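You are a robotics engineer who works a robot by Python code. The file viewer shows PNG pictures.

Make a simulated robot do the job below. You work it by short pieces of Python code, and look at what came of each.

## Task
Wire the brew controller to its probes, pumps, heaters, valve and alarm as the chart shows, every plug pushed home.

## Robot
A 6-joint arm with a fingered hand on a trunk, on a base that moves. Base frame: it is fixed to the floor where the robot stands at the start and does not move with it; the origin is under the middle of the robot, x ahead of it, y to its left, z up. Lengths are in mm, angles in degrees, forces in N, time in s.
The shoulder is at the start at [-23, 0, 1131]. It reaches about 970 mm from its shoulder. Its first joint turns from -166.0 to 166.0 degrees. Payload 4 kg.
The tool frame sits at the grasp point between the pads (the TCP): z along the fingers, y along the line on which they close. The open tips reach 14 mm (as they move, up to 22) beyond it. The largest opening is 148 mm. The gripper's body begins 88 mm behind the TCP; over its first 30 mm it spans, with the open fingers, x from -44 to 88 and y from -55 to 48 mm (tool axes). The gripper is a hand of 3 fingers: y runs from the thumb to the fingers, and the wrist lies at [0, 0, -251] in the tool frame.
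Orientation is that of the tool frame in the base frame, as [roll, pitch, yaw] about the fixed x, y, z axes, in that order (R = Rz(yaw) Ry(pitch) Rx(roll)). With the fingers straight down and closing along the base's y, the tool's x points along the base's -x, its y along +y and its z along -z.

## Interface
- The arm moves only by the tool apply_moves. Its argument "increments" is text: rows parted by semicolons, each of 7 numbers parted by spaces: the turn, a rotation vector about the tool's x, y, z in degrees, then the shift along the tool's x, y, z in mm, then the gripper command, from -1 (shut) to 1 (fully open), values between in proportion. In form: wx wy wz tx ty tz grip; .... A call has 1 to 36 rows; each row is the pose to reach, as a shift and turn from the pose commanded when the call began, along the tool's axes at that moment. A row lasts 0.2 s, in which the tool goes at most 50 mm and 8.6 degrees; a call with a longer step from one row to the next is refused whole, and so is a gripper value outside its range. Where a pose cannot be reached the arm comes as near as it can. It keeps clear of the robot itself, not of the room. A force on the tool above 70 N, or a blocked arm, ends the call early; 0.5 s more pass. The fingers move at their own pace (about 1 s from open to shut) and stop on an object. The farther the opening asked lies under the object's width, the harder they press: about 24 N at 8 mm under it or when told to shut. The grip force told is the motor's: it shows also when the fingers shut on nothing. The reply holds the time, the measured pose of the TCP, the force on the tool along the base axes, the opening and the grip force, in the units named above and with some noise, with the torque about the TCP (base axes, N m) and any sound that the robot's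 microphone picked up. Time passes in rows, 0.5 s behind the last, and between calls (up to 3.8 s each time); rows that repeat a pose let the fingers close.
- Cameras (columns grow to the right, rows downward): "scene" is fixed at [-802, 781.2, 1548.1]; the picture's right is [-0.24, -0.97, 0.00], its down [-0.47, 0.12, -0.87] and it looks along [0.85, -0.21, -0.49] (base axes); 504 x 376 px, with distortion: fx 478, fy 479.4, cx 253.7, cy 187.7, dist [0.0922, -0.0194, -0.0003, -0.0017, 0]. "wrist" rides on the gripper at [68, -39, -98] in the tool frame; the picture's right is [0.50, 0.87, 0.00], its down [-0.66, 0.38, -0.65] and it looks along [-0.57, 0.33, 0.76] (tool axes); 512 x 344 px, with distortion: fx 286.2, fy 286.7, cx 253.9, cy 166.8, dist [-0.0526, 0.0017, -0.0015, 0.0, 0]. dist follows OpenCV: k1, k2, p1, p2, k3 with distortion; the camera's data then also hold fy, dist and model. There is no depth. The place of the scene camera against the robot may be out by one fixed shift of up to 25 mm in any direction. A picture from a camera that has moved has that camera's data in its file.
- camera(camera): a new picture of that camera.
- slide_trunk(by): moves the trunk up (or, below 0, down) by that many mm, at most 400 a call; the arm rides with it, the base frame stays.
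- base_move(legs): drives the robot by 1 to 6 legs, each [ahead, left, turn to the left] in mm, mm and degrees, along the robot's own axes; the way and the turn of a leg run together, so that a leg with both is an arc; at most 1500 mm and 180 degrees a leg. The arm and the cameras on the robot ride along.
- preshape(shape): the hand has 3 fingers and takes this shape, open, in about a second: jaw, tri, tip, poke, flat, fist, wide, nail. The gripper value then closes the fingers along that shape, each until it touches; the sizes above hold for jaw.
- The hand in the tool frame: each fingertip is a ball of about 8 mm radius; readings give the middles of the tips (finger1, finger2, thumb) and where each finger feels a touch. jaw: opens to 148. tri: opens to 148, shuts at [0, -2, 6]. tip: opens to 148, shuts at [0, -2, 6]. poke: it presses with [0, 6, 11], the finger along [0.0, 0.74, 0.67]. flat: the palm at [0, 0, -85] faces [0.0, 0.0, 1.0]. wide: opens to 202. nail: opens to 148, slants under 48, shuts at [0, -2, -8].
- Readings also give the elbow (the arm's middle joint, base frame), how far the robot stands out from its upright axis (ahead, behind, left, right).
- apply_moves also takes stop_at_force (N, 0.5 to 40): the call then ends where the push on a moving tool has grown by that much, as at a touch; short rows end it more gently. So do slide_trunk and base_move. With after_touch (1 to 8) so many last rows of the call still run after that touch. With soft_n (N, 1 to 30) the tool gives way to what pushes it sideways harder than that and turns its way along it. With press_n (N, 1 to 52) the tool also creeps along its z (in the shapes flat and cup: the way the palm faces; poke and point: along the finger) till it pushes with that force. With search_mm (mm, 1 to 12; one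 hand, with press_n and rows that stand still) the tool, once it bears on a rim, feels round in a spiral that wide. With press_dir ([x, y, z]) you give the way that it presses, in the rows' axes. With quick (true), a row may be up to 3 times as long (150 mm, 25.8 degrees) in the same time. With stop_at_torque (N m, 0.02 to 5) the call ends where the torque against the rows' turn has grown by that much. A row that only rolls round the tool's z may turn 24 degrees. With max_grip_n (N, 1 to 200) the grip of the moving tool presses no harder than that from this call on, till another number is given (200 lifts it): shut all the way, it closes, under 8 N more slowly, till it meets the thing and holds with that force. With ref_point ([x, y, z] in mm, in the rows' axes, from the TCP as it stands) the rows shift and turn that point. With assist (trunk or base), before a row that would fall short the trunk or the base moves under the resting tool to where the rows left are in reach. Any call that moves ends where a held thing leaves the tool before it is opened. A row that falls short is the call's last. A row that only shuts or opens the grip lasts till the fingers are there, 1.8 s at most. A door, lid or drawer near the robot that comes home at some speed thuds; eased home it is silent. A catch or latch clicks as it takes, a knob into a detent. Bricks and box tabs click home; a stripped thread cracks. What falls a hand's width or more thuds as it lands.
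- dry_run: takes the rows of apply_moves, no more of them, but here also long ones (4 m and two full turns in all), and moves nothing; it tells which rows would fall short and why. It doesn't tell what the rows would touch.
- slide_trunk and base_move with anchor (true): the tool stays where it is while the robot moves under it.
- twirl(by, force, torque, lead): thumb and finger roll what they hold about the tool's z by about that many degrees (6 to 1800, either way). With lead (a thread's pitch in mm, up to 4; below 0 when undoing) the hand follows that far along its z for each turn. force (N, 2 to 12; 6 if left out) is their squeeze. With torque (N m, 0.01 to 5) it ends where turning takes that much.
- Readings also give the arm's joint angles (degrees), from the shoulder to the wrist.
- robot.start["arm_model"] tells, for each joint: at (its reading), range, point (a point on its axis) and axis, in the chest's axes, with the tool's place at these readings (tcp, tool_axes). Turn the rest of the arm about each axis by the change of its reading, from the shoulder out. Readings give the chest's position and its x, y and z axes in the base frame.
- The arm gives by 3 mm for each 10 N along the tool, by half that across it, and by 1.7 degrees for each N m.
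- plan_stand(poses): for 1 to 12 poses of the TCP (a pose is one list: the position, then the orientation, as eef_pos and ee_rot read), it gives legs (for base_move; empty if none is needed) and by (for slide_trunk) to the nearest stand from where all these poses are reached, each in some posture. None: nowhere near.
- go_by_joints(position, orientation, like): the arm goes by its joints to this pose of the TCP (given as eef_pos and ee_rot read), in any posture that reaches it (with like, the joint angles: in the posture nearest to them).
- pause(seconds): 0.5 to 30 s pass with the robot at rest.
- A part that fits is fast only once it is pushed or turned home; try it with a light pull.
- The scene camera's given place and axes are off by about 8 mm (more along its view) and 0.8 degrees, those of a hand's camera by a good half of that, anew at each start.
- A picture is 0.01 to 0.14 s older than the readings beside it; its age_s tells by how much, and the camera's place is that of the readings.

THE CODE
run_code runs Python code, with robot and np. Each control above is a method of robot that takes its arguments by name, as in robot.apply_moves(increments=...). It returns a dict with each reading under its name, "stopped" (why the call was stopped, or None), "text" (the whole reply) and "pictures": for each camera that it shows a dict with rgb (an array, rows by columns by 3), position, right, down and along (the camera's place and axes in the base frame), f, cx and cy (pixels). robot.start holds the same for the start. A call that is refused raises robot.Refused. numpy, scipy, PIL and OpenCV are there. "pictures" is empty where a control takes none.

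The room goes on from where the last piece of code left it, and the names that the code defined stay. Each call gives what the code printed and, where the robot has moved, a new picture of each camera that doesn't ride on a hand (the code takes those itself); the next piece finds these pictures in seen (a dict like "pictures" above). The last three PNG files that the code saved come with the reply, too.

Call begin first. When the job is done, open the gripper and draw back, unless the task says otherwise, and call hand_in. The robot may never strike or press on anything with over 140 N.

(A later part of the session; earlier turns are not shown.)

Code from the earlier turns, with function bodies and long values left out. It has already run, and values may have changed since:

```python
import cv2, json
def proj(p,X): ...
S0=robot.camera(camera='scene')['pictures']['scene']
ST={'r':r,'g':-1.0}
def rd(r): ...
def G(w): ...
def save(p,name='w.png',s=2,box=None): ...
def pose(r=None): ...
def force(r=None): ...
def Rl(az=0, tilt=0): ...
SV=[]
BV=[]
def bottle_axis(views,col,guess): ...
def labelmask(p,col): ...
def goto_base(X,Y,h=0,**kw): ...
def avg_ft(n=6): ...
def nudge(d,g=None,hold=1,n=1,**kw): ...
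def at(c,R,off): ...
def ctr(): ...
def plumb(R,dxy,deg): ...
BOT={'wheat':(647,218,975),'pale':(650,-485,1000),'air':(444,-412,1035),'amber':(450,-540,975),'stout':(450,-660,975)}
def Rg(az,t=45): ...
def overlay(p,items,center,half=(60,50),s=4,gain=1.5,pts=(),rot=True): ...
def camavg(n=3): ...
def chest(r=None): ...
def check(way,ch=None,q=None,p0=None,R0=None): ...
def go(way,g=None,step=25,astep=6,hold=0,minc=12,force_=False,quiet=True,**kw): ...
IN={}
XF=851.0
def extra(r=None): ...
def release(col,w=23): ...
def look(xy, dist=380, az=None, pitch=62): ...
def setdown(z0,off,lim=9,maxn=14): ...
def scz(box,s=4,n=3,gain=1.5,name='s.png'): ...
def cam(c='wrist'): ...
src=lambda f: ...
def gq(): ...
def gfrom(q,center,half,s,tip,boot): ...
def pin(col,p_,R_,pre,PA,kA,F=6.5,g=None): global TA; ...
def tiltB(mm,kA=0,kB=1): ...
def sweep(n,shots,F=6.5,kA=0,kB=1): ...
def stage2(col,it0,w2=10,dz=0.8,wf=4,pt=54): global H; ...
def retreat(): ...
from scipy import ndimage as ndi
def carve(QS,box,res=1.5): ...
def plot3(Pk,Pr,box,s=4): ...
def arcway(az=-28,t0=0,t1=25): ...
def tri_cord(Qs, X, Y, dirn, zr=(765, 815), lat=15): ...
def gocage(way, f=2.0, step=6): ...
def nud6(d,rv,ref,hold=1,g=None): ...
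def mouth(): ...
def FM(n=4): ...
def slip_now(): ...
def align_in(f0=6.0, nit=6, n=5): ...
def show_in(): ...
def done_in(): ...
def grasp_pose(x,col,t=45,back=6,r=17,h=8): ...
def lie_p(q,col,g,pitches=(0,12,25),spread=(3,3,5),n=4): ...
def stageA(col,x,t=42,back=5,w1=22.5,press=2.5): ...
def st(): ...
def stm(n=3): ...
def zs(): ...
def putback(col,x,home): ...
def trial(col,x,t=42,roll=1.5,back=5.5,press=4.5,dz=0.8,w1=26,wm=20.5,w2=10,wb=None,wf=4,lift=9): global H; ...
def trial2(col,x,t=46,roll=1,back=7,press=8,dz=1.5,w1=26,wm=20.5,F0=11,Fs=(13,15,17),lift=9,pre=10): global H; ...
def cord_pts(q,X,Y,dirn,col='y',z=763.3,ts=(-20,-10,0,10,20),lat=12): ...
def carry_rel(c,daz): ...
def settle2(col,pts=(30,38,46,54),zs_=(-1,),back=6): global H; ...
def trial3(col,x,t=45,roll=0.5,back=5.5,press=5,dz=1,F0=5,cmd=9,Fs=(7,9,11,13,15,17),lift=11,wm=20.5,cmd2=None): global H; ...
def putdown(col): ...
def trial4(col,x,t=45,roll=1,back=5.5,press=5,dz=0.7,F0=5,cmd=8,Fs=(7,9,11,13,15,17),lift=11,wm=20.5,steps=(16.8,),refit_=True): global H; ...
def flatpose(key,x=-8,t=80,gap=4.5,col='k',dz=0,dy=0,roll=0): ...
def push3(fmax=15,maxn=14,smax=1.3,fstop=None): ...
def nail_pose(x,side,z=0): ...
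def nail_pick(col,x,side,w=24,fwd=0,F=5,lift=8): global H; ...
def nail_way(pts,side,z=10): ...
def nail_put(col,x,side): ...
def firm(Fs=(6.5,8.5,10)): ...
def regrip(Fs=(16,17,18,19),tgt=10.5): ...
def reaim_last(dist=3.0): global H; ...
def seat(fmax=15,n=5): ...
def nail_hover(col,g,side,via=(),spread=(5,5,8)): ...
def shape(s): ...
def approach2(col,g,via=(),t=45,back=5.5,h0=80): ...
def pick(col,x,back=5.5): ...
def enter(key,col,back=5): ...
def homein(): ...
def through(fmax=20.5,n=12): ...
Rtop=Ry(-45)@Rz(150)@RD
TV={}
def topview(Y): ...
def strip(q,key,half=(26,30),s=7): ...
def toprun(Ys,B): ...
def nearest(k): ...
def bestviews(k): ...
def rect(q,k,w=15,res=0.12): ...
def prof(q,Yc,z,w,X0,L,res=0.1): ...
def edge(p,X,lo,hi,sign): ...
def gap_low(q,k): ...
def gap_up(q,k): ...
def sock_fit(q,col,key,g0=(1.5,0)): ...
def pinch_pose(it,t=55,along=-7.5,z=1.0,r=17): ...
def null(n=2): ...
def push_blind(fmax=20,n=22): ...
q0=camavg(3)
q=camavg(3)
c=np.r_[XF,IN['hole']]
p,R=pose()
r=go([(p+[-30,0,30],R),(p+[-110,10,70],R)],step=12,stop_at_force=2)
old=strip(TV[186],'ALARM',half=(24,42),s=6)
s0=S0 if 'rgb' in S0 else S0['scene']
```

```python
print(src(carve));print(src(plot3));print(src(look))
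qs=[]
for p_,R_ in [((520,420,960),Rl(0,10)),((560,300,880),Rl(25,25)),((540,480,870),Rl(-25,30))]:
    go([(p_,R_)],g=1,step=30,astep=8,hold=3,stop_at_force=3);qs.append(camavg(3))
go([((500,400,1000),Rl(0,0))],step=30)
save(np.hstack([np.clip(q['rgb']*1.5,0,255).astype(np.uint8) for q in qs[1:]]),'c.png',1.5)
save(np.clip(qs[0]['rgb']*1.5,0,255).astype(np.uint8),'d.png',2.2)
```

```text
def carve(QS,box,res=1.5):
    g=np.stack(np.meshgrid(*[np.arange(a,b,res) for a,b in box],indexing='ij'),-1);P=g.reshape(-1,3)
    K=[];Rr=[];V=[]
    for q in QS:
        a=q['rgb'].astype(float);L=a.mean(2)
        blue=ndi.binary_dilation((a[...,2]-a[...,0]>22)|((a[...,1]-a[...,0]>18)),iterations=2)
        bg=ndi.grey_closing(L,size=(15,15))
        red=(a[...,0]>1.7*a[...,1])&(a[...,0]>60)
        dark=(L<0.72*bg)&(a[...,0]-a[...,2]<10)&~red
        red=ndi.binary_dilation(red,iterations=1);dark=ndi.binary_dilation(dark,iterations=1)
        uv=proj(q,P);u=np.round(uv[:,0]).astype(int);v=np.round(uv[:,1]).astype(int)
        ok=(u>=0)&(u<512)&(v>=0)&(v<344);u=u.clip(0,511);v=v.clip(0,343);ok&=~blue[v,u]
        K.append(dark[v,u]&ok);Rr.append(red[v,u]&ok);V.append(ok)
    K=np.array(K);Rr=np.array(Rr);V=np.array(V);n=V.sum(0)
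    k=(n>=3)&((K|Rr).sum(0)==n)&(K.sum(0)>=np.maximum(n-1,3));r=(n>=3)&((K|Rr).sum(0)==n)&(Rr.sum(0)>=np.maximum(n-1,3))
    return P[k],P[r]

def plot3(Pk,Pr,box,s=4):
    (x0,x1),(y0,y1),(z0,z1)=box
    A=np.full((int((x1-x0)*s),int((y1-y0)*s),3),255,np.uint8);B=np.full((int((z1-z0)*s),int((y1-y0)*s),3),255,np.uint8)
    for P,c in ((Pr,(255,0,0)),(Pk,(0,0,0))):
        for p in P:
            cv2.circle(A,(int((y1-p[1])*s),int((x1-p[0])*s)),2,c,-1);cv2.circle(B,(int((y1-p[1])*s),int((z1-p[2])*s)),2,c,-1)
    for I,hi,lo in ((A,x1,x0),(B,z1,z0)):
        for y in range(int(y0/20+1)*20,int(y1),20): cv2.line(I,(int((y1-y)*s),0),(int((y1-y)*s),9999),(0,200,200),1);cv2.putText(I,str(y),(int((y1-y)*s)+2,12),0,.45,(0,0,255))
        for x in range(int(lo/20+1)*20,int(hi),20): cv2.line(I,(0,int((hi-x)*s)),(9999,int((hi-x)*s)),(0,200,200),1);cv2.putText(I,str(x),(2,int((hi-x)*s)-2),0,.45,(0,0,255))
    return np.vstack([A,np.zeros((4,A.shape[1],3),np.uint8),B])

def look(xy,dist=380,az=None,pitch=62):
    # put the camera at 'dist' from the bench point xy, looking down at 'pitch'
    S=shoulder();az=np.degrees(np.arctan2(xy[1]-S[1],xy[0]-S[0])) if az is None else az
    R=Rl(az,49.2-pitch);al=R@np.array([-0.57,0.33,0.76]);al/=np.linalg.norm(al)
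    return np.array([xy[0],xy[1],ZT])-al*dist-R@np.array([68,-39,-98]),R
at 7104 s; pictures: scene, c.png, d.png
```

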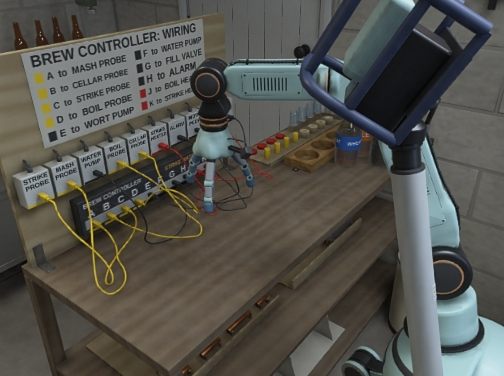

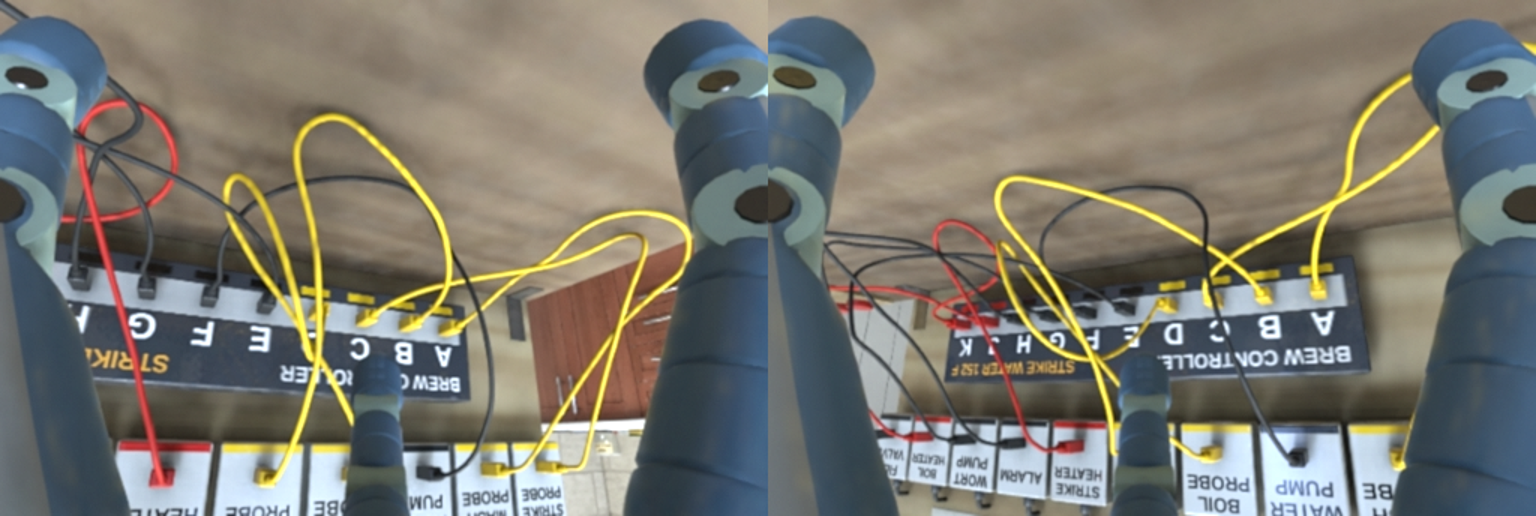

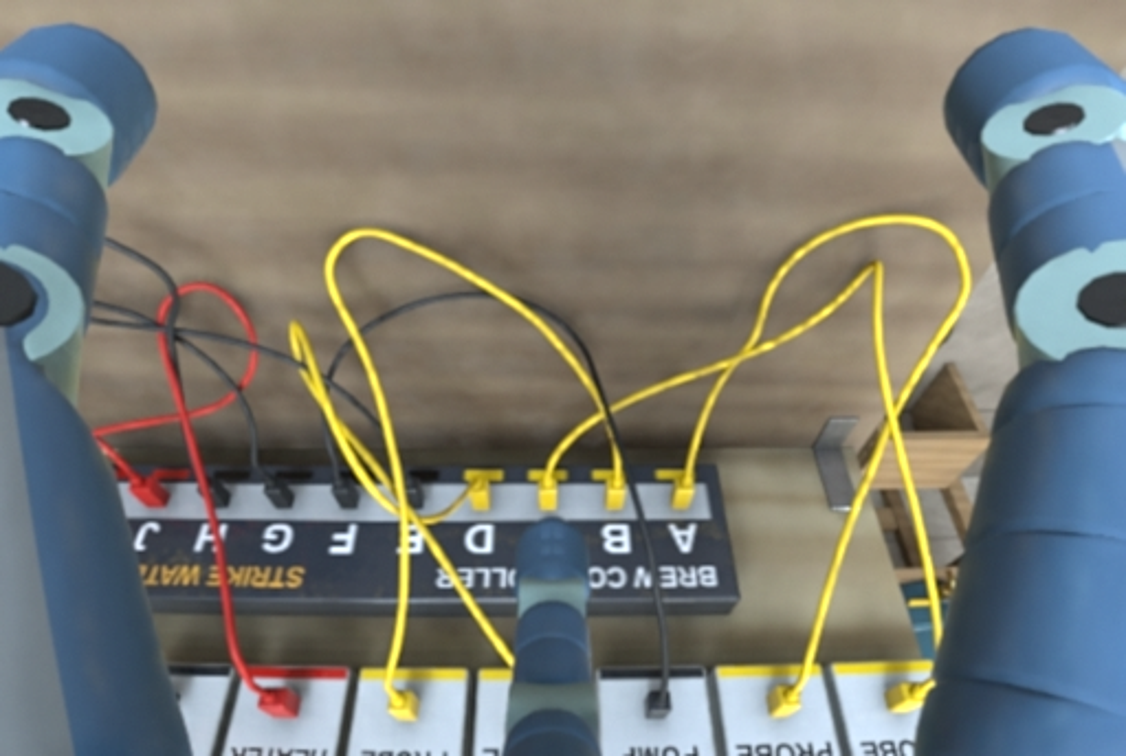

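```python
def carve2(QS,box,res=1.5):
    g=np.stack(np.meshgrid(*[np.arange(a,b,res) for a,b in box],indexing='ij'),-1);P=g.reshape(-1,3)
    K=[];Yl=[];V=[]
    for q in QS:
        a=q['rgb'].astype(float);L=a.mean(2)
        blue=ndi.binary_dilation((a[...,2]-a[...,0]>22)|((a[...,1]-a[...,0]>18)),iterations=2)
        bg=ndi.grey_closing(L,size=(13,13))
        yel=(a[...,1]>1.6*a[...,2])&(a[...,0]>70)
        dark=(L<0.78*bg)&(a[...,0]-a[...,2]<10)&~yel
        yel=ndi.binary_dilation(yel,iterations=1);dark=ndi.binary_dilation(dark,iterations=1)
        uv=proj(q,P);u=np.round(uv[:,0]).astype(int);v=np.round(uv[:,1]).astype(int)
        ok=(u>=0)&(u<512)&(v>=0)&(v<344);u=u.clip(0,511);v=v.clip(0,343);ok&=~blue[v,u]
        K.append(dark[v,u]&ok);Yl.append(yel[v,u]&ok);V.append(ok)
    K=np.array(K);Yl=np.array(Yl);V=np.array(V);n=V.sum(0)
    k=(n>=3)&((K|Yl).sum(0)==n)&(K.sum(0)>=2);r=(n>=3)&(Yl.sum(0)==n)
    return P[k],P[r]
box=((620,815),(240,520),(761,930))
Pk,Py=carve2(qs,box);A_=plot3(Pk,Py,box,s=3)
cv2.circle(A_,(int((520-366)*3),int((815-690)*3)),43*3,(0,0,255),1)
save(A_,'c.png',1)
m=(Pk[:,0]<740)&(Pk[:,1]>330)&(Pk[:,1]<430);print(np.percentile(Pk[m,2],[2,20,50]))
```

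```text
[761.  774.5 882.5]
at 7104 s; pictures: c.png
```

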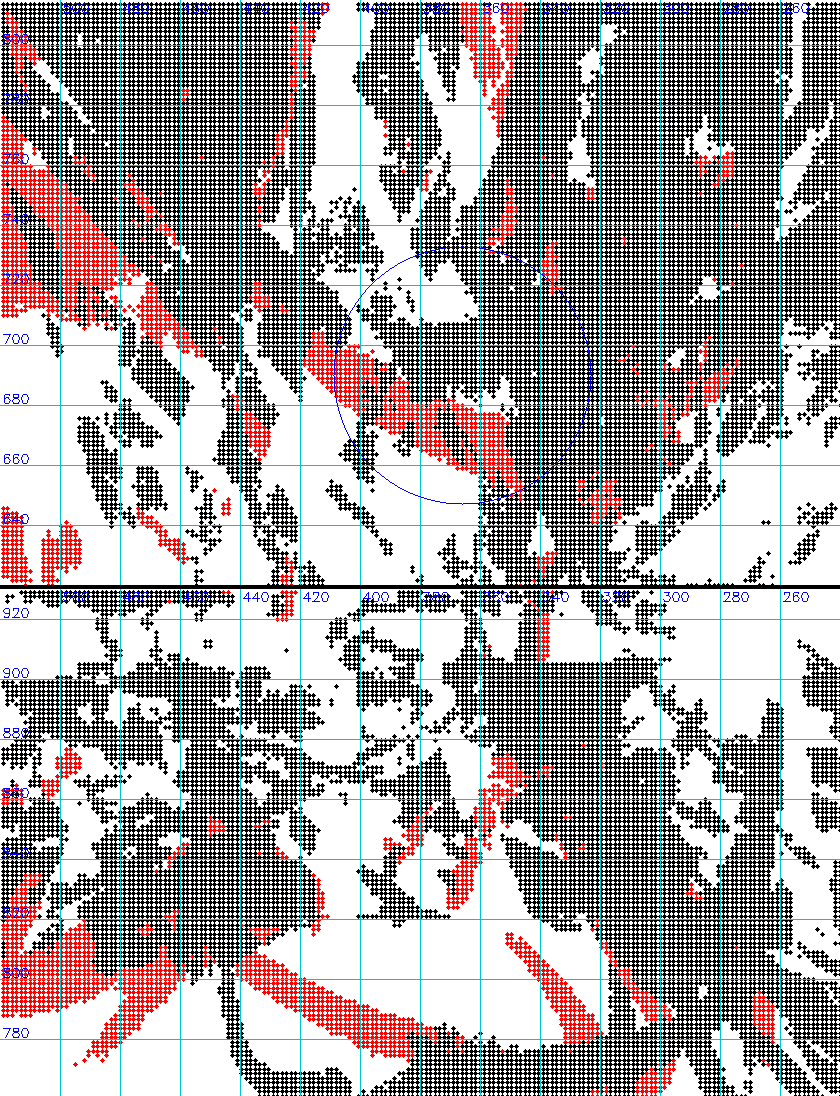

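```python
print(chest()[0])
go([((500,120,1000),Rl(0,0))],step=30)
r=rd(robot.slide_trunk(by=250));print(r['stopped'],pose()[0],chest()[0])
go([((520,60,1150),Rl(-15,0))],step=30)
goto_base(110,-35)
way=[((520,-230,1120),Rl(-30,0)),((551,-347,1060),Rl(-30,0))]
print(check(way+[((551,-347,947),Rl(-30,0))]))
go(way[:1],g=1,step=25,hold=3);q1=camavg(3)
go(way[1:],g=G(80),step=20,hold=3,minc=-999);q2=camavg(3)
save(np.hstack([overlay(q,[],[551,-347,972],(256,172),1.5 and 2,gain=1.7,pts=[[551,-347,972],[551,-451,972]]) for q in (q1,q2)]),'c.png',0.75)
```

```text
[ 19.23 199.77 890.5 ]
None [ 497.12  118.35 1251.  ] [  14.77  199.54 1141.6 ]
base [108.11 -33.29  -0.55]
{'air': 39, 'amber': 142, 'stout': 250, 'pale': 42, 'wheat': -22, 'panel': 365, 'table': 191, 'lim': 46, 'j6': 48, 'err': np.float64(0.0), 'q': array([ 34.,  35.,  91.,   5.,  49., -67.])}
at 7119 s; pictures: scene, c.png
```

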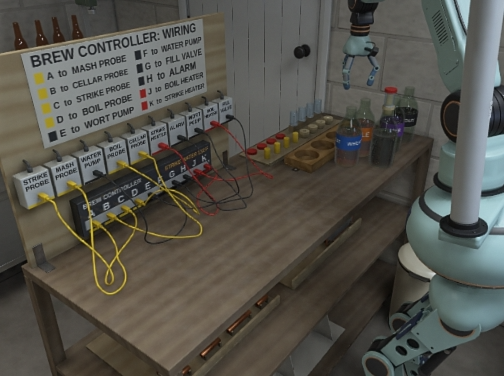

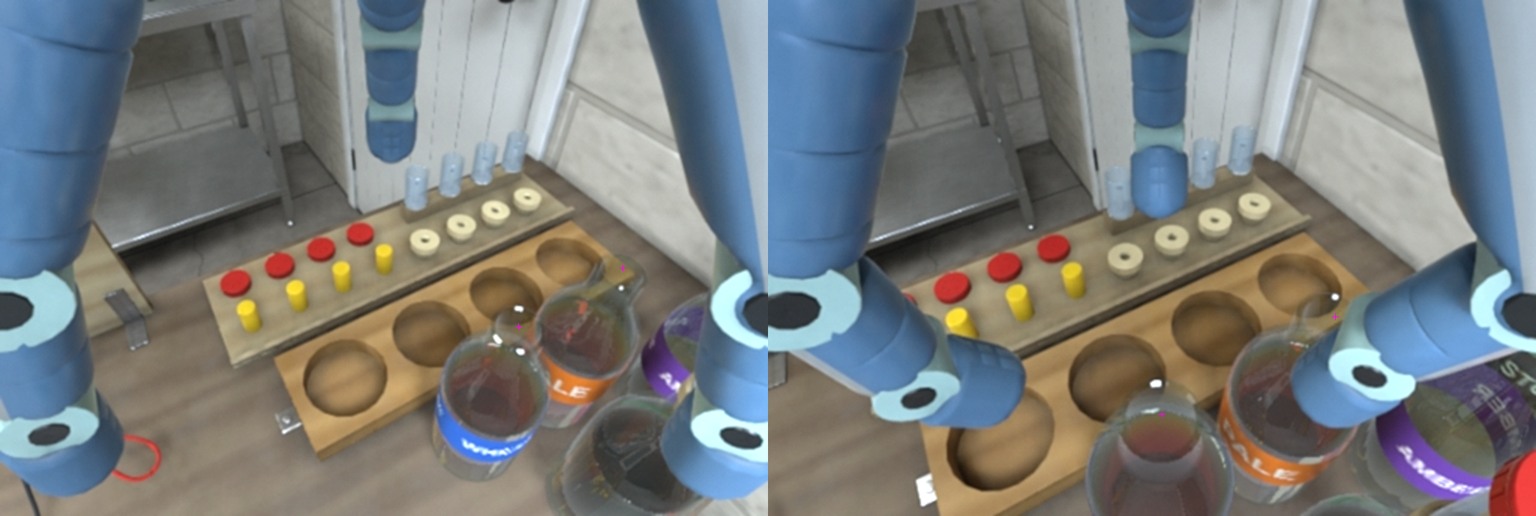

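```python
del BOT['wheat']
Rw=Rl(-30,0)
nudge([0,0,0],g=G(66),hold=4,max_grip_n=200)
off=ctr();print(off)
r=go([(at((551,-347,990),Rw,off),Rw)],step=12,hold=2,stop_at_force=3);q=camavg(3)
a=overlay(q,[],[551,-347,965],(130,110),2,gain=1.8,pts=[[551+18.5*np.cos(t),-347+18.5*np.sin(t),972] for t in np.arange(0,6.28,0.785)])
r=go([(at((551,-347,953),Rw,off),Rw)],step=6,hold=2,stop_at_force=3);print(r['stopped'],force())
if not r['stopped']:
    nudge([0,0,0],g=G(52),hold=4);print(np.round(st(),1),force())
    nudge([0,0,0],g=G(44),hold=4);print(np.round(st(),1),force(),ST['r'].get('touch'))
q=camavg(3);save(np.hstack([a,overlay(q,[],[551,-347,955],(130,110),2,gain=1.8)]),'c.png',1.3)
```

```text
[-0.12 -0.81  6.17]
None [ 0.25 -0.2  -0.05]
[58.6 50.3 50.6  0.1  0. ] [-0.07  0.12 -0.2 ]
[51.3 44.6 43.   0.1  0. ] [-0.3  -0.19 -0.16] None
at 7129 s; pictures: scene, c.png
```

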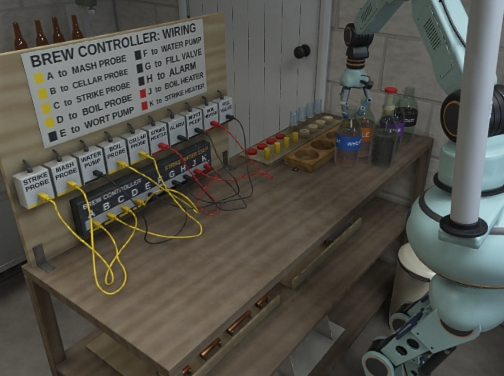

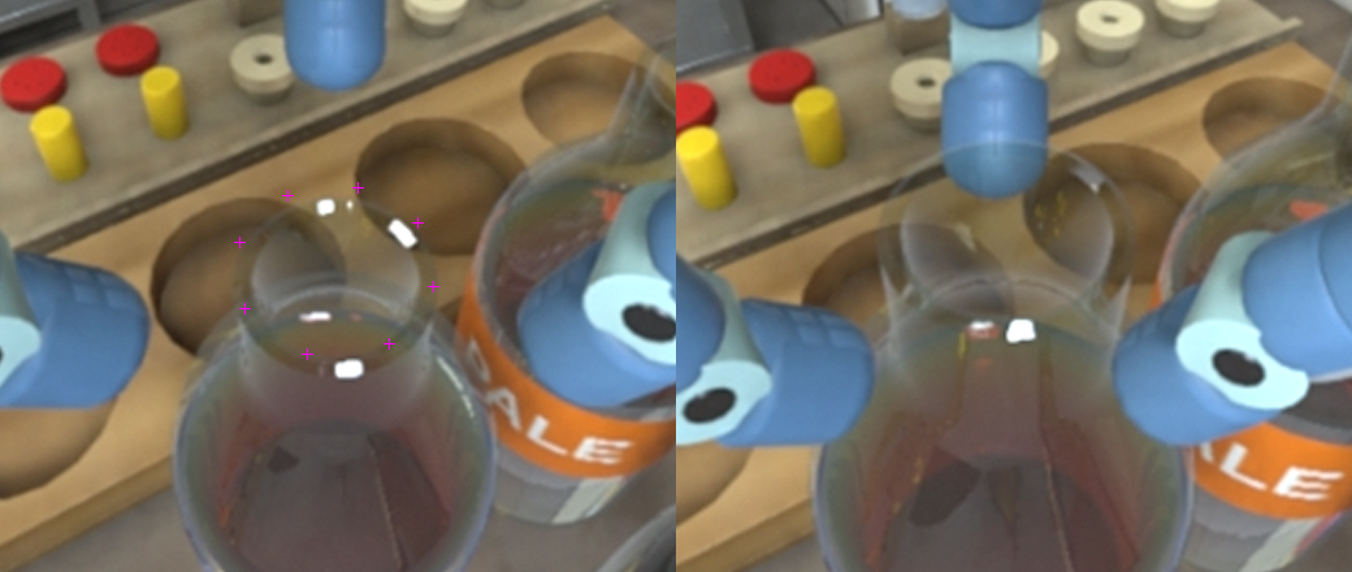

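```python
nudge([-1.5,0.8,0],g=G(38),hold=3);print(np.round(st(),1),force())
nudge([0,0,0],g=-1,hold=6);print(np.round(st(),1),force())
for i in range(3):
    F_,T_=avg_ft(2);print(F_,T_)
    if np.linalg.norm(F_[:2])<0.8: break
    nudge([np.clip(F_[0]*.4,-1.5,1.5),np.clip(F_[1]*.4,-1.5,1.5),0],hold=1)
off=ctr();cW=pose()[0]+pose()[1]@off;print(off,cW);zW=cW[2]
r=nudge([0,0,25],n=8,hold=3);F_,T_=avg_ft(4);print(r['stopped'],F_,T_,np.round(st(),1),extra())
q=camavg(3);save(overlay(q,[],cW,(200,150),2,gain=1.8),'c.png',1);scz((300,70,440,190),s=6)
```

```text
[48.7 41.1 37.5  0.1  1. ] [-0.37 -0.36 -0.12]
[41.5 33.6 32.3 16.8  3. ] [-1.06 -0.87  0.27]
[-1.3   0.33 -0.05] [-0.    0.05  0.03]
[-1.67  0.28 -0.04] [-0.02  0.01  0.05]
[ 1.1  -1.69  0.1 ] [-0.   -0.    0.03]
[-1.26 -0.81  5.73] [ 551.01 -347.53  953.06]
None [-0.08 -0.12 -9.98] [ 0.01 -0.01 -0.01] [40.  34.5 31.6 24.1  3. ] {}
at 7142 s; pictures: scene, c.png, s.png
```

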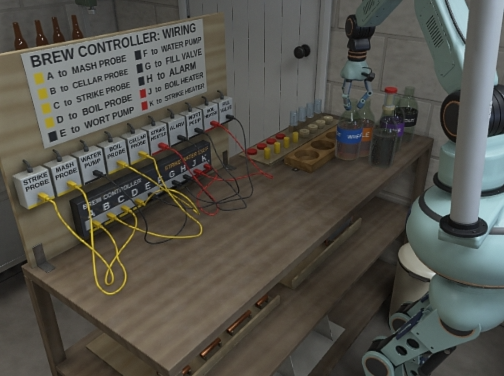

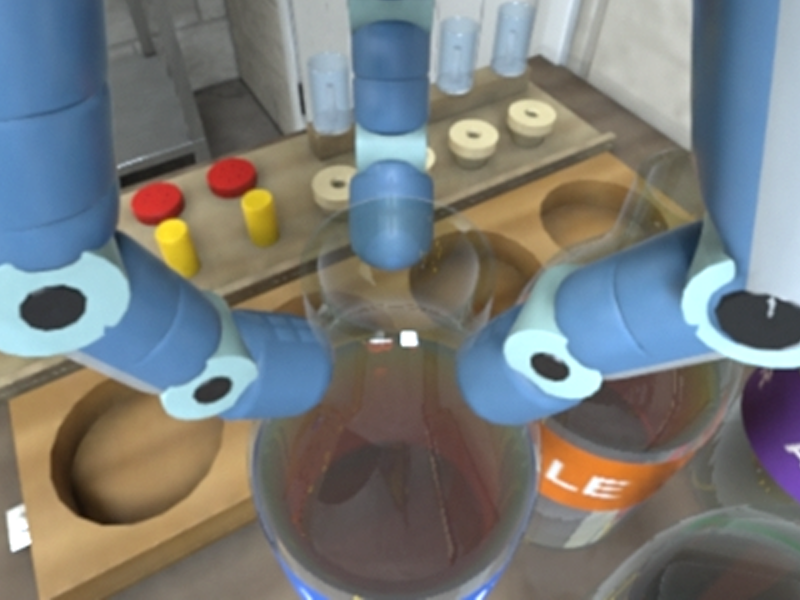

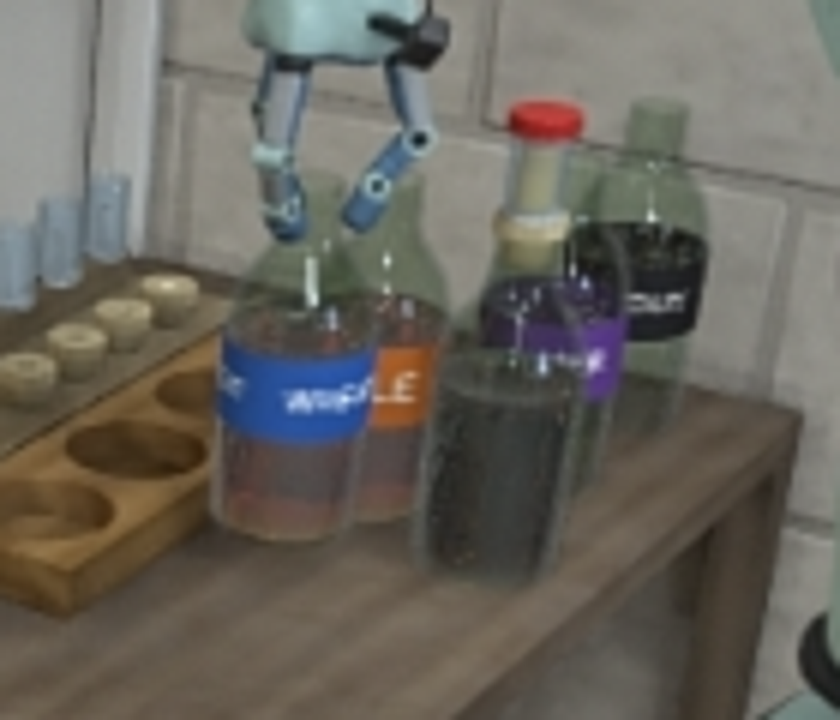

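```python
def bw(c,az): R=Rl(az,0);return (at(c,R,off),R)
zc=zW+24
r=go([bw((538,-280,zc),-30),bw((530,-120,zc),-10),bw((530,80,zc),20)],step=12,astep=3,hold=2,stop_at_force=4);print(r['stopped'],avg_ft(2))
if not r['stopped']:
    r=goto_base(110,190,anchor=True);print(pose()[0]+pose()[1]@off,avg_ft(2),np.round(st(),1))
    wayW=[bw((545,300,zc),20),bw((575,410,zc),20)]
    print(check(wayW+[bw((700,366,zW),20)]))
    r=go(wayW,step=12,astep=3,hold=2,stop_at_force=4);print(r['stopped'],avg_ft(2))
scz((60,110,300,300),s=4.5)
```

```text
None (array([-0.26, -0.2 , -9.85]), array([0.02, 0.02, 0.01]))
base [109.98 181.47  -0.25]
[531.9   79.54 976.48] (array([ -0.12,  -0.24, -10.02]), array([0.  , 0.05, 0.  ])) [40.  33.7 31.5 24.3  3. ]
{'air': 436, 'amber': 579, 'stout': 690, 'pale': 480, 'panel': 86, 'table': 203, 'lim': 32, 'j6': 41, 'err': np.float64(0.0), 'q': array([-17.,  44.,  69.,  -2.,  61., -62.])}
None (array([  0.02,   0.08, -10.37]), array([ 0.01,  0.  , -0.01]))
at 7184 s; pictures: scene, s.png
```

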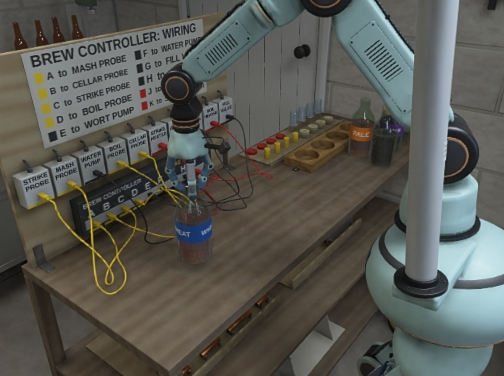

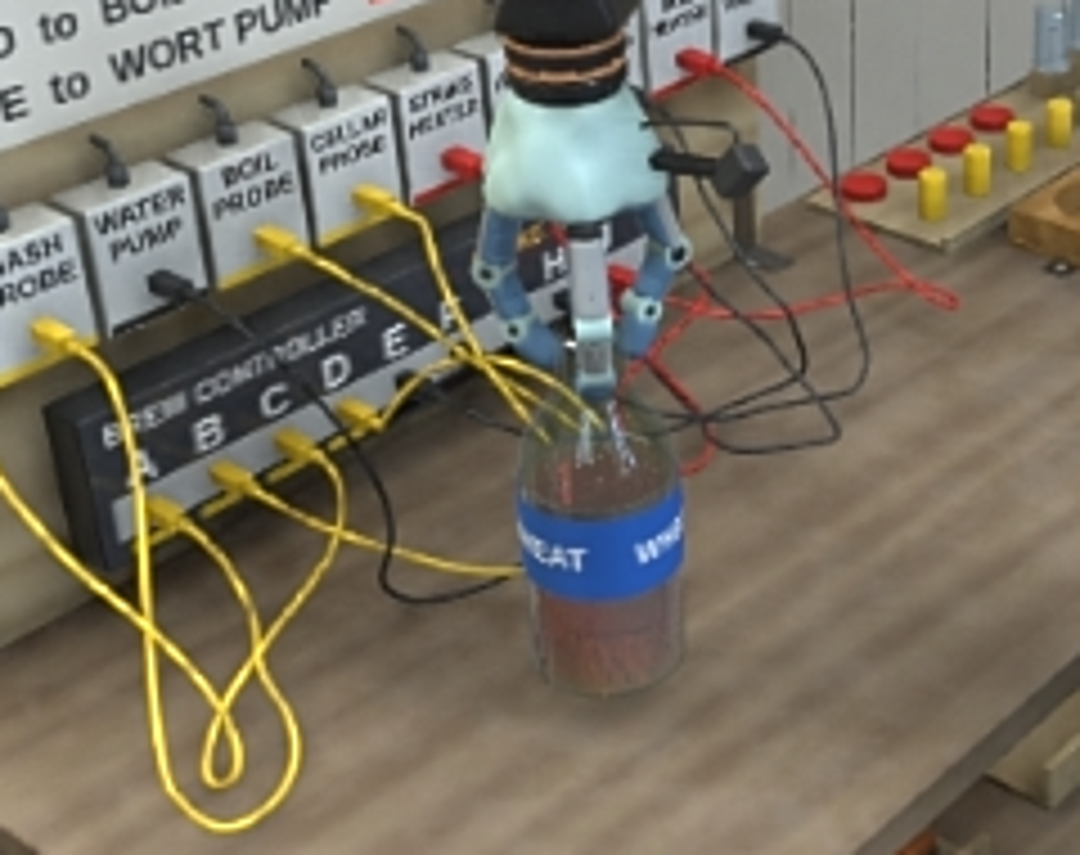

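```python
def cnow(): return pose()[0]+pose()[1]@off
go([bw((597,436,zc),20),bw((597,436,zW+6),20)],step=8,hold=2,stop_at_force=3)
for i in range(14):
    F_,T_=avg_ft(2);print(cnow().round(1),F_)
    if F_[2]>-8.5: break
    nudge([0,0,-0.8],hold=1)
nudge([0,0,1.5],hold=2);F_,T_=avg_ft(3);print('hover',cnow(),F_);zh=cnow()[2]
def slide(to,n):
    for i in range(n):
        c=cnow();d=(np.array(to)-c[:2])/(n-i)
        r=nudge([d[0],d[1],np.clip((zh-c[2])*0.5,-.5,.5)],n=4,hold=1,stop_at_force=2.5);F_,T_=avg_ft(2);print(cnow().round(1),F_,T_,r['stopped'])
        if r['stopped'] or np.linalg.norm(F_[:2])>1.5: return False
    return True
slide((660,392),6)
scz((90,130,250,280),s=7)
```

```text
[598.  437.3 958.2] [ 0.09  0.4  -9.96]
[597.6 437.  957.7] [  0.29   0.16 -10.22]
[597.9 436.9 955.8] [ -0.02  -0.44 -10.17]
[597.9 436.9 955.8] [  0.11  -0.23 -10.29]
[597.3 437.8 954.7] [  0.17  -0.12 -10.05]
[597.3 437.8 954.7] [  0.03   0.11 -10.15]
[597.7 438.1 954.4] [-0.04 -0.02 -9.54]
[597.2 437.9 954.3] [-0.01  0.89 -6.17]
hover [597.62 438.11 954.27] [ 0.18  0.31 -8.83]
[607.7 430.1 956. ] [ 0.2  -0.1  -9.98] [-0.01 -0.01 -0.02] None
[611.1 427.6 955.4] [ 0.29  0.13 -9.77] [-0.01  0.03  0.01] stopped in row 3: the force on the tool changed by as much as was asked; the commanded pose now lies on the row's line, as far along as the tool got
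at 7209 s; pictures: scene, s.png
```

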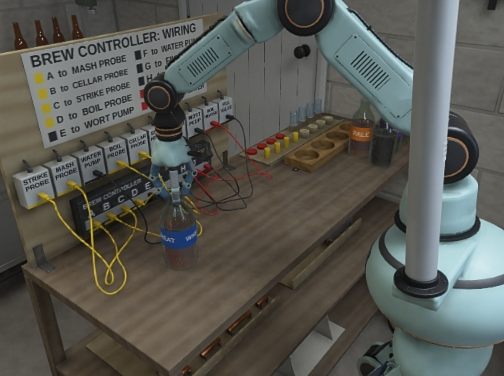

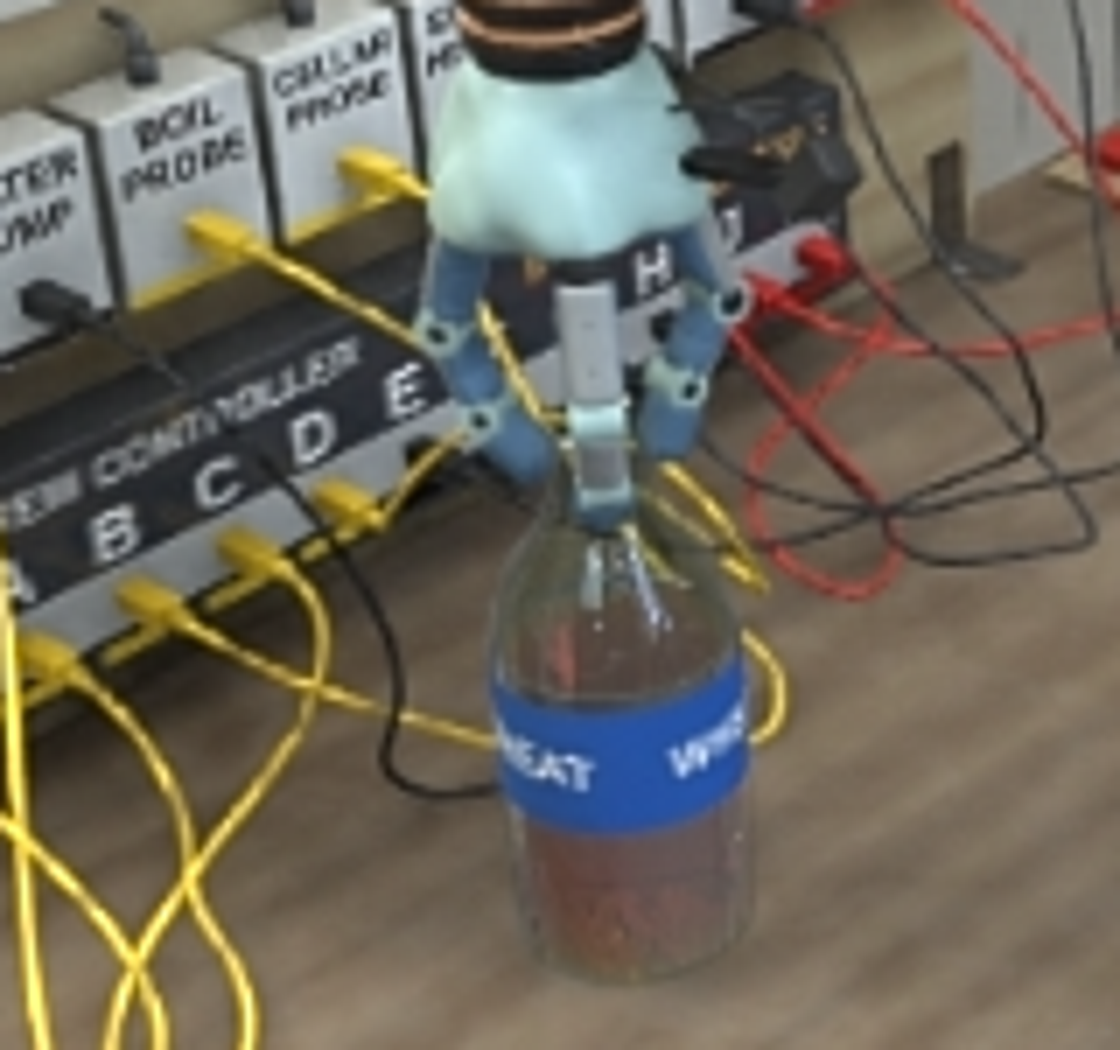

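```python
zh=956.0
def slide(to,n):
    for i in range(n):
        c=cnow();d=(np.array(to)-c[:2])/(n-i)
        r=nudge([d[0],d[1],np.clip((zh-c[2])*0.5,-.4,.5)],n=5,hold=1,stop_at_force=4);F_,T_=avg_ft(2);print(cnow().round(1),F_,T_,bool(r['stopped']))
        if np.linalg.norm(F_[:2])>1.5: return False
    return True
slide((668,388),7)
scz((90,130,250,280),s=7)
q=camavg(3);save(overlay(q,[],cnow(),(256,172),2,gain=1.9),'c.png',1)
```

```text
[620.  422.1 954.8] [-0.    0.24 -8.7 ] [-0.01  0.01  0.  ] False
[628.  416.8 955.4] [  0.19  -0.18 -10.1 ] [ 0.02 -0.02 -0.01] False
[635.4 411.  955.6] [  0.17  -0.15 -10.07] [ 0.   -0.01  0.01] False
[642.9 406.1 956.8] [-0.34  0.26 -9.84] [-0.02  0.02 -0.01] False
[651.3 399.3 955.5] [-0.13  0.15 -9.96] [-0.01  0.   -0.  ] False
[659.  393.4 956.4] [ -0.1    0.16 -10.06] [ 0.   -0.01 -0.01] False
[668.3 387.3 955.4] [-0.16 -0.07 -9.8 ] [ 0.   -0.   -0.01] False
at 7228 s; pictures: scene, s.png, c.png
```

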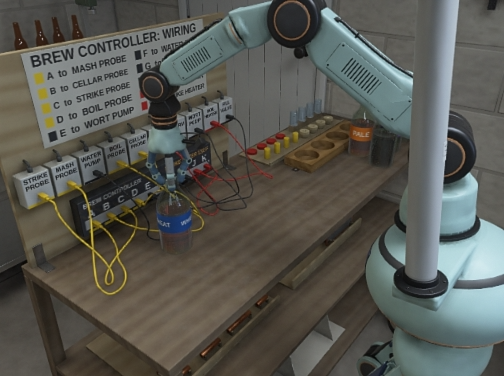

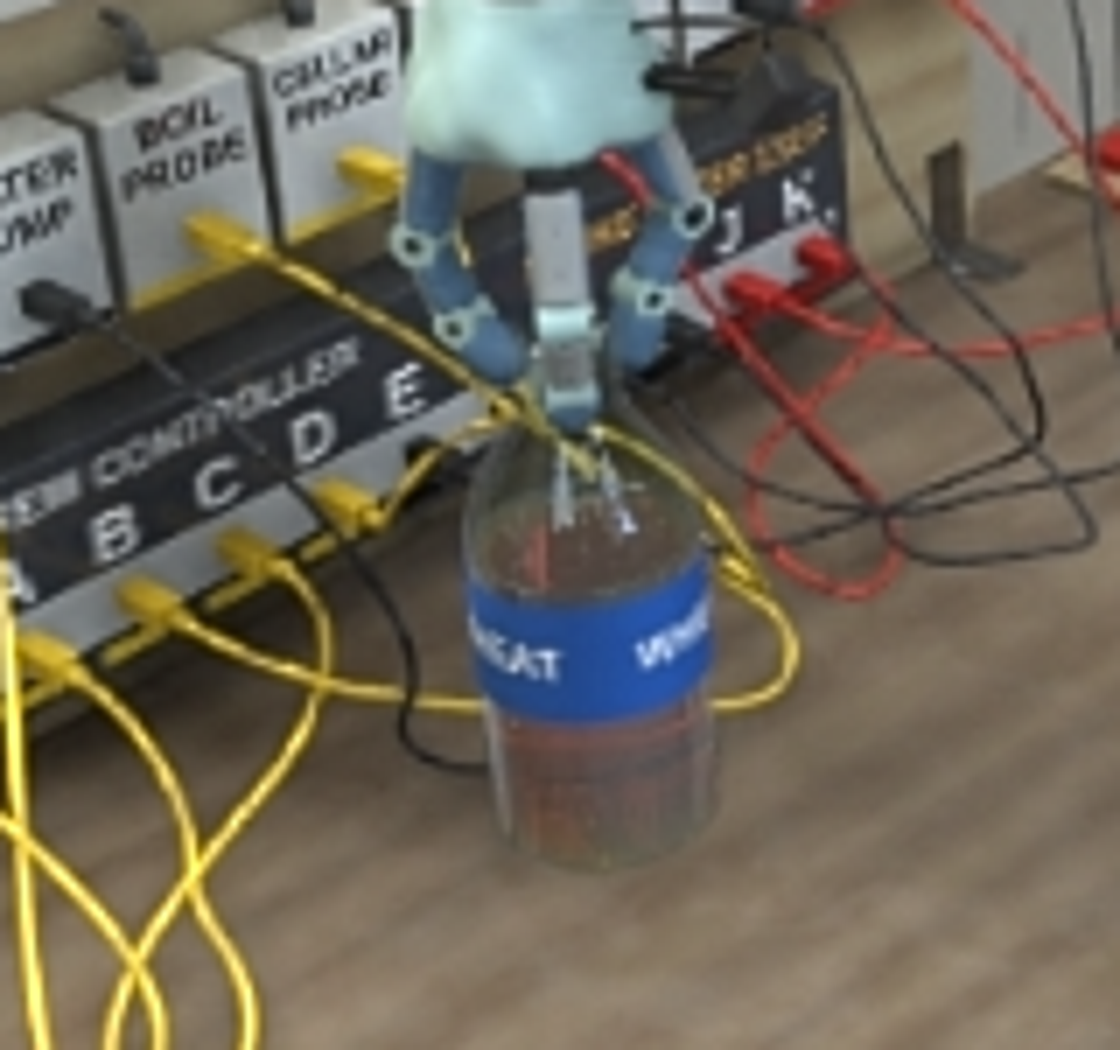

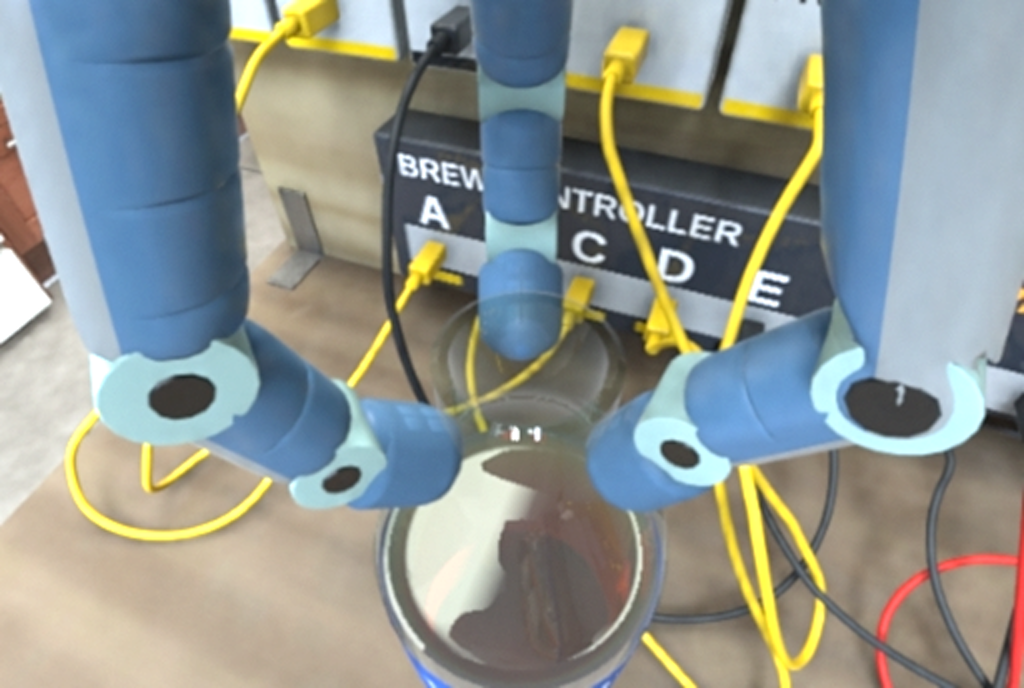

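```python
slide((703,367),5);slide((698,368),1)
scz((90,130,250,280),s=7)
q=camavg(3);save(overlay(q,[],cnow(),(256,172),2,gain=1.7),'c.png',1)
```

```text
[674.8 383.7 954.9] [  0.05  -0.12 -10.41] [-0.    0.01  0.01] False
[683.3 378.6 956.2] [  0.08  -0.04 -10.29] [ 0.    0.02 -0.01] False
[688.7 376.1 957.1] [-0.01  0.12 -9.97] [0.01 0.04 0.01] False
[696.7 370.8 954.2] [-0.35  0.29 -9.86] [0.01 0.02 0.  ] False
[702.6 366.8 957. ] [ -0.18   0.09 -10.15] [ 0.04  0.03 -0.02] False
[698.5 368.1 955.1] [-0.    0.15 -9.96] [ 0.    0.05 -0.01] False
at 7244 s; pictures: scene, s.png, c.png
```

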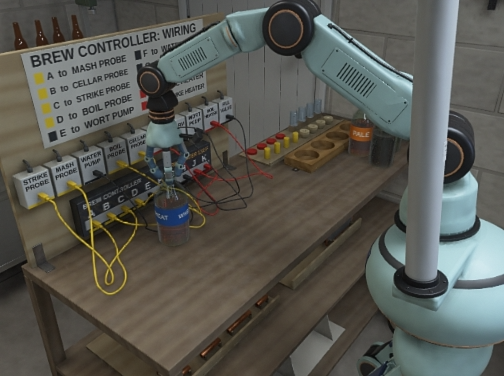

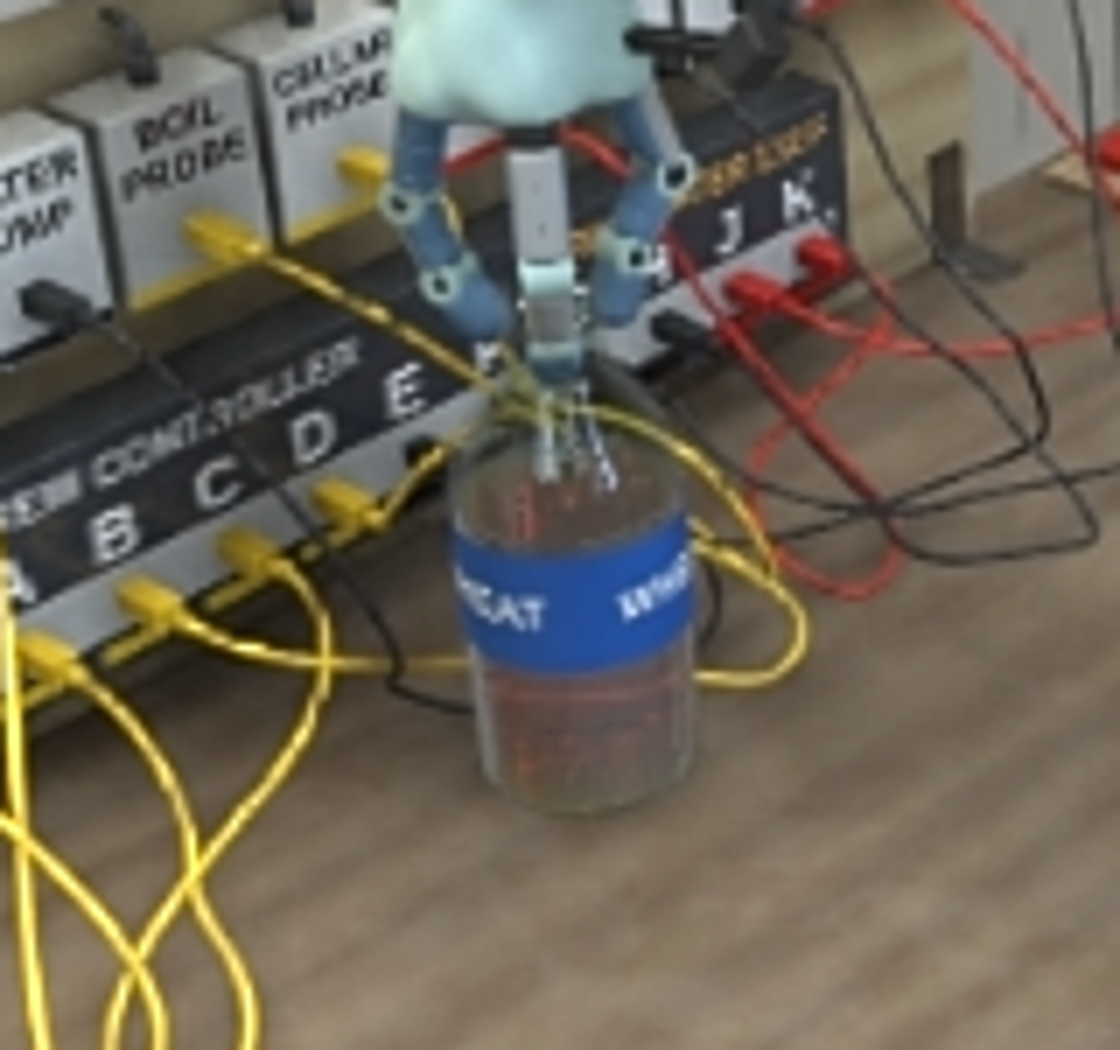

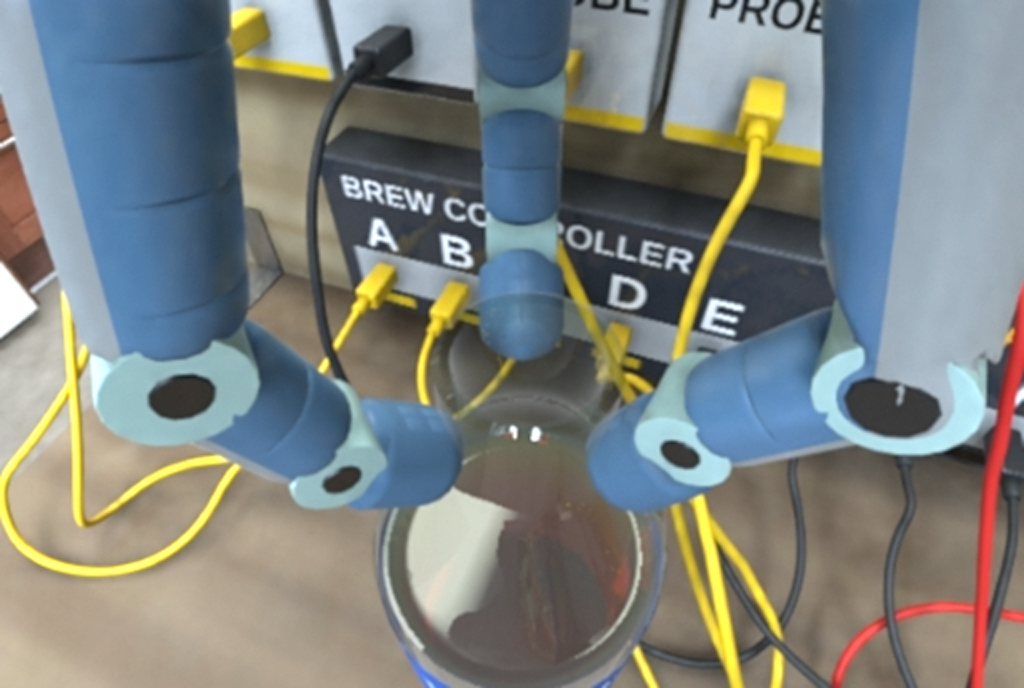

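```python
def lower():
    for i in range(14):
        F_,T_=avg_ft(2);print(cnow().round(1),F_,T_)
        if F_[2]>-1.2 and np.linalg.norm(F_[:2])<1.2: break
        k=0.4 if np.linalg.norm(F_[:2])>0.6 else 0
        nudge([np.clip(F_[0]*k,-1,1),np.clip(F_[1]*k,-1,1),-0.9 if F_[2]<-1.2 else 0],hold=1)
lower()
```

```text
[698.5 368.1 955.1] [-0.08  0.15 -9.96] [ 0.    0.03 -0.01]
[698.1 368.2 954.5] [-0.2   0.57 -8.32] [0.03 0.02 0.  ]
[697.5 368.8 955.7] [-0.26  0.61 -5.93] [ 0.01  0.04 -0.01]
[697.7 369.6 955. ] [-0.38  1.47 -3.38] [-0.01  0.02  0.  ]
[697.7 370.  955. ] [-0.7   1.38 -3.05] [-0.01  0.02 -0.02]
[697.8 369.1 954.1] [-0.32  1.76 -0.42] [0.01 0.   0.01]
[697.8 369.6 954. ] [-0.28  1.89 -0.46] [-0.04  0.02  0.  ]
[696.3 370.7 952.8] [-0.2   1.24 -2.75] [-0.02 -0.01  0.  ]
[696.1 371.2 952.5] [-0.69  1.49 -0.09] [-0.03  0.01  0.  ]
[696.2 371.6 954.1] [-0.62  0.62 -0.22] [-0.05 -0.01 -0.01]
at 7262 s; pictures: scene
```

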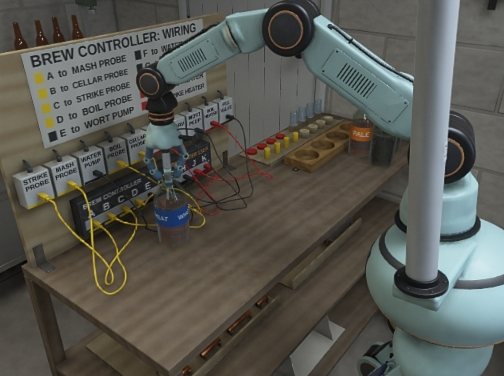

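```python
def letgo():
    for w in (40,48,58): nudge([0,0,0],g=G(w),hold=4);print(w,force(),ST['r'].get('touch'))
    r=nudge([0,0,70],n=14,hold=1,stop_at_force=2);print(r['stopped'],force(),extra())
cWf=cnow();letgo();BOT['wheat']=(cWf[0],cWf[1],975)
q=camavg(3);save(overlay(q,[],np.r_[cWf[:2],940],(256,172),2,gain=1.7,pts=[np.r_[cWf[:2],972]]),'c.png',1)
go([((600,330,1090),Rl(10,0)),((520,100,1120),Rl(-30,0))],g=G(80),step=25)
a=np.mean([cam('scene')['rgb'].astype(float) for i in range(3)],0)
cr=lambda a:cv2.resize(np.clip(a[140:265,120:230]*1.5,0,255).astype(np.uint8),None,fx=6,fy=6,interpolation=cv2.INTER_CUBIC)
save(np.hstack([cr(s0['rgb'].astype(float)),cr(a)]),'d.png',1)
```

```text
40 [-0.26  0.29 -1.05] None
48 [0.06 0.22 0.04] None
58 [ 0.16 -0.04  0.22] None
None [0.02 0.36 0.6 ] {}
at 7275 s; pictures: scene, c.png, d.png
```

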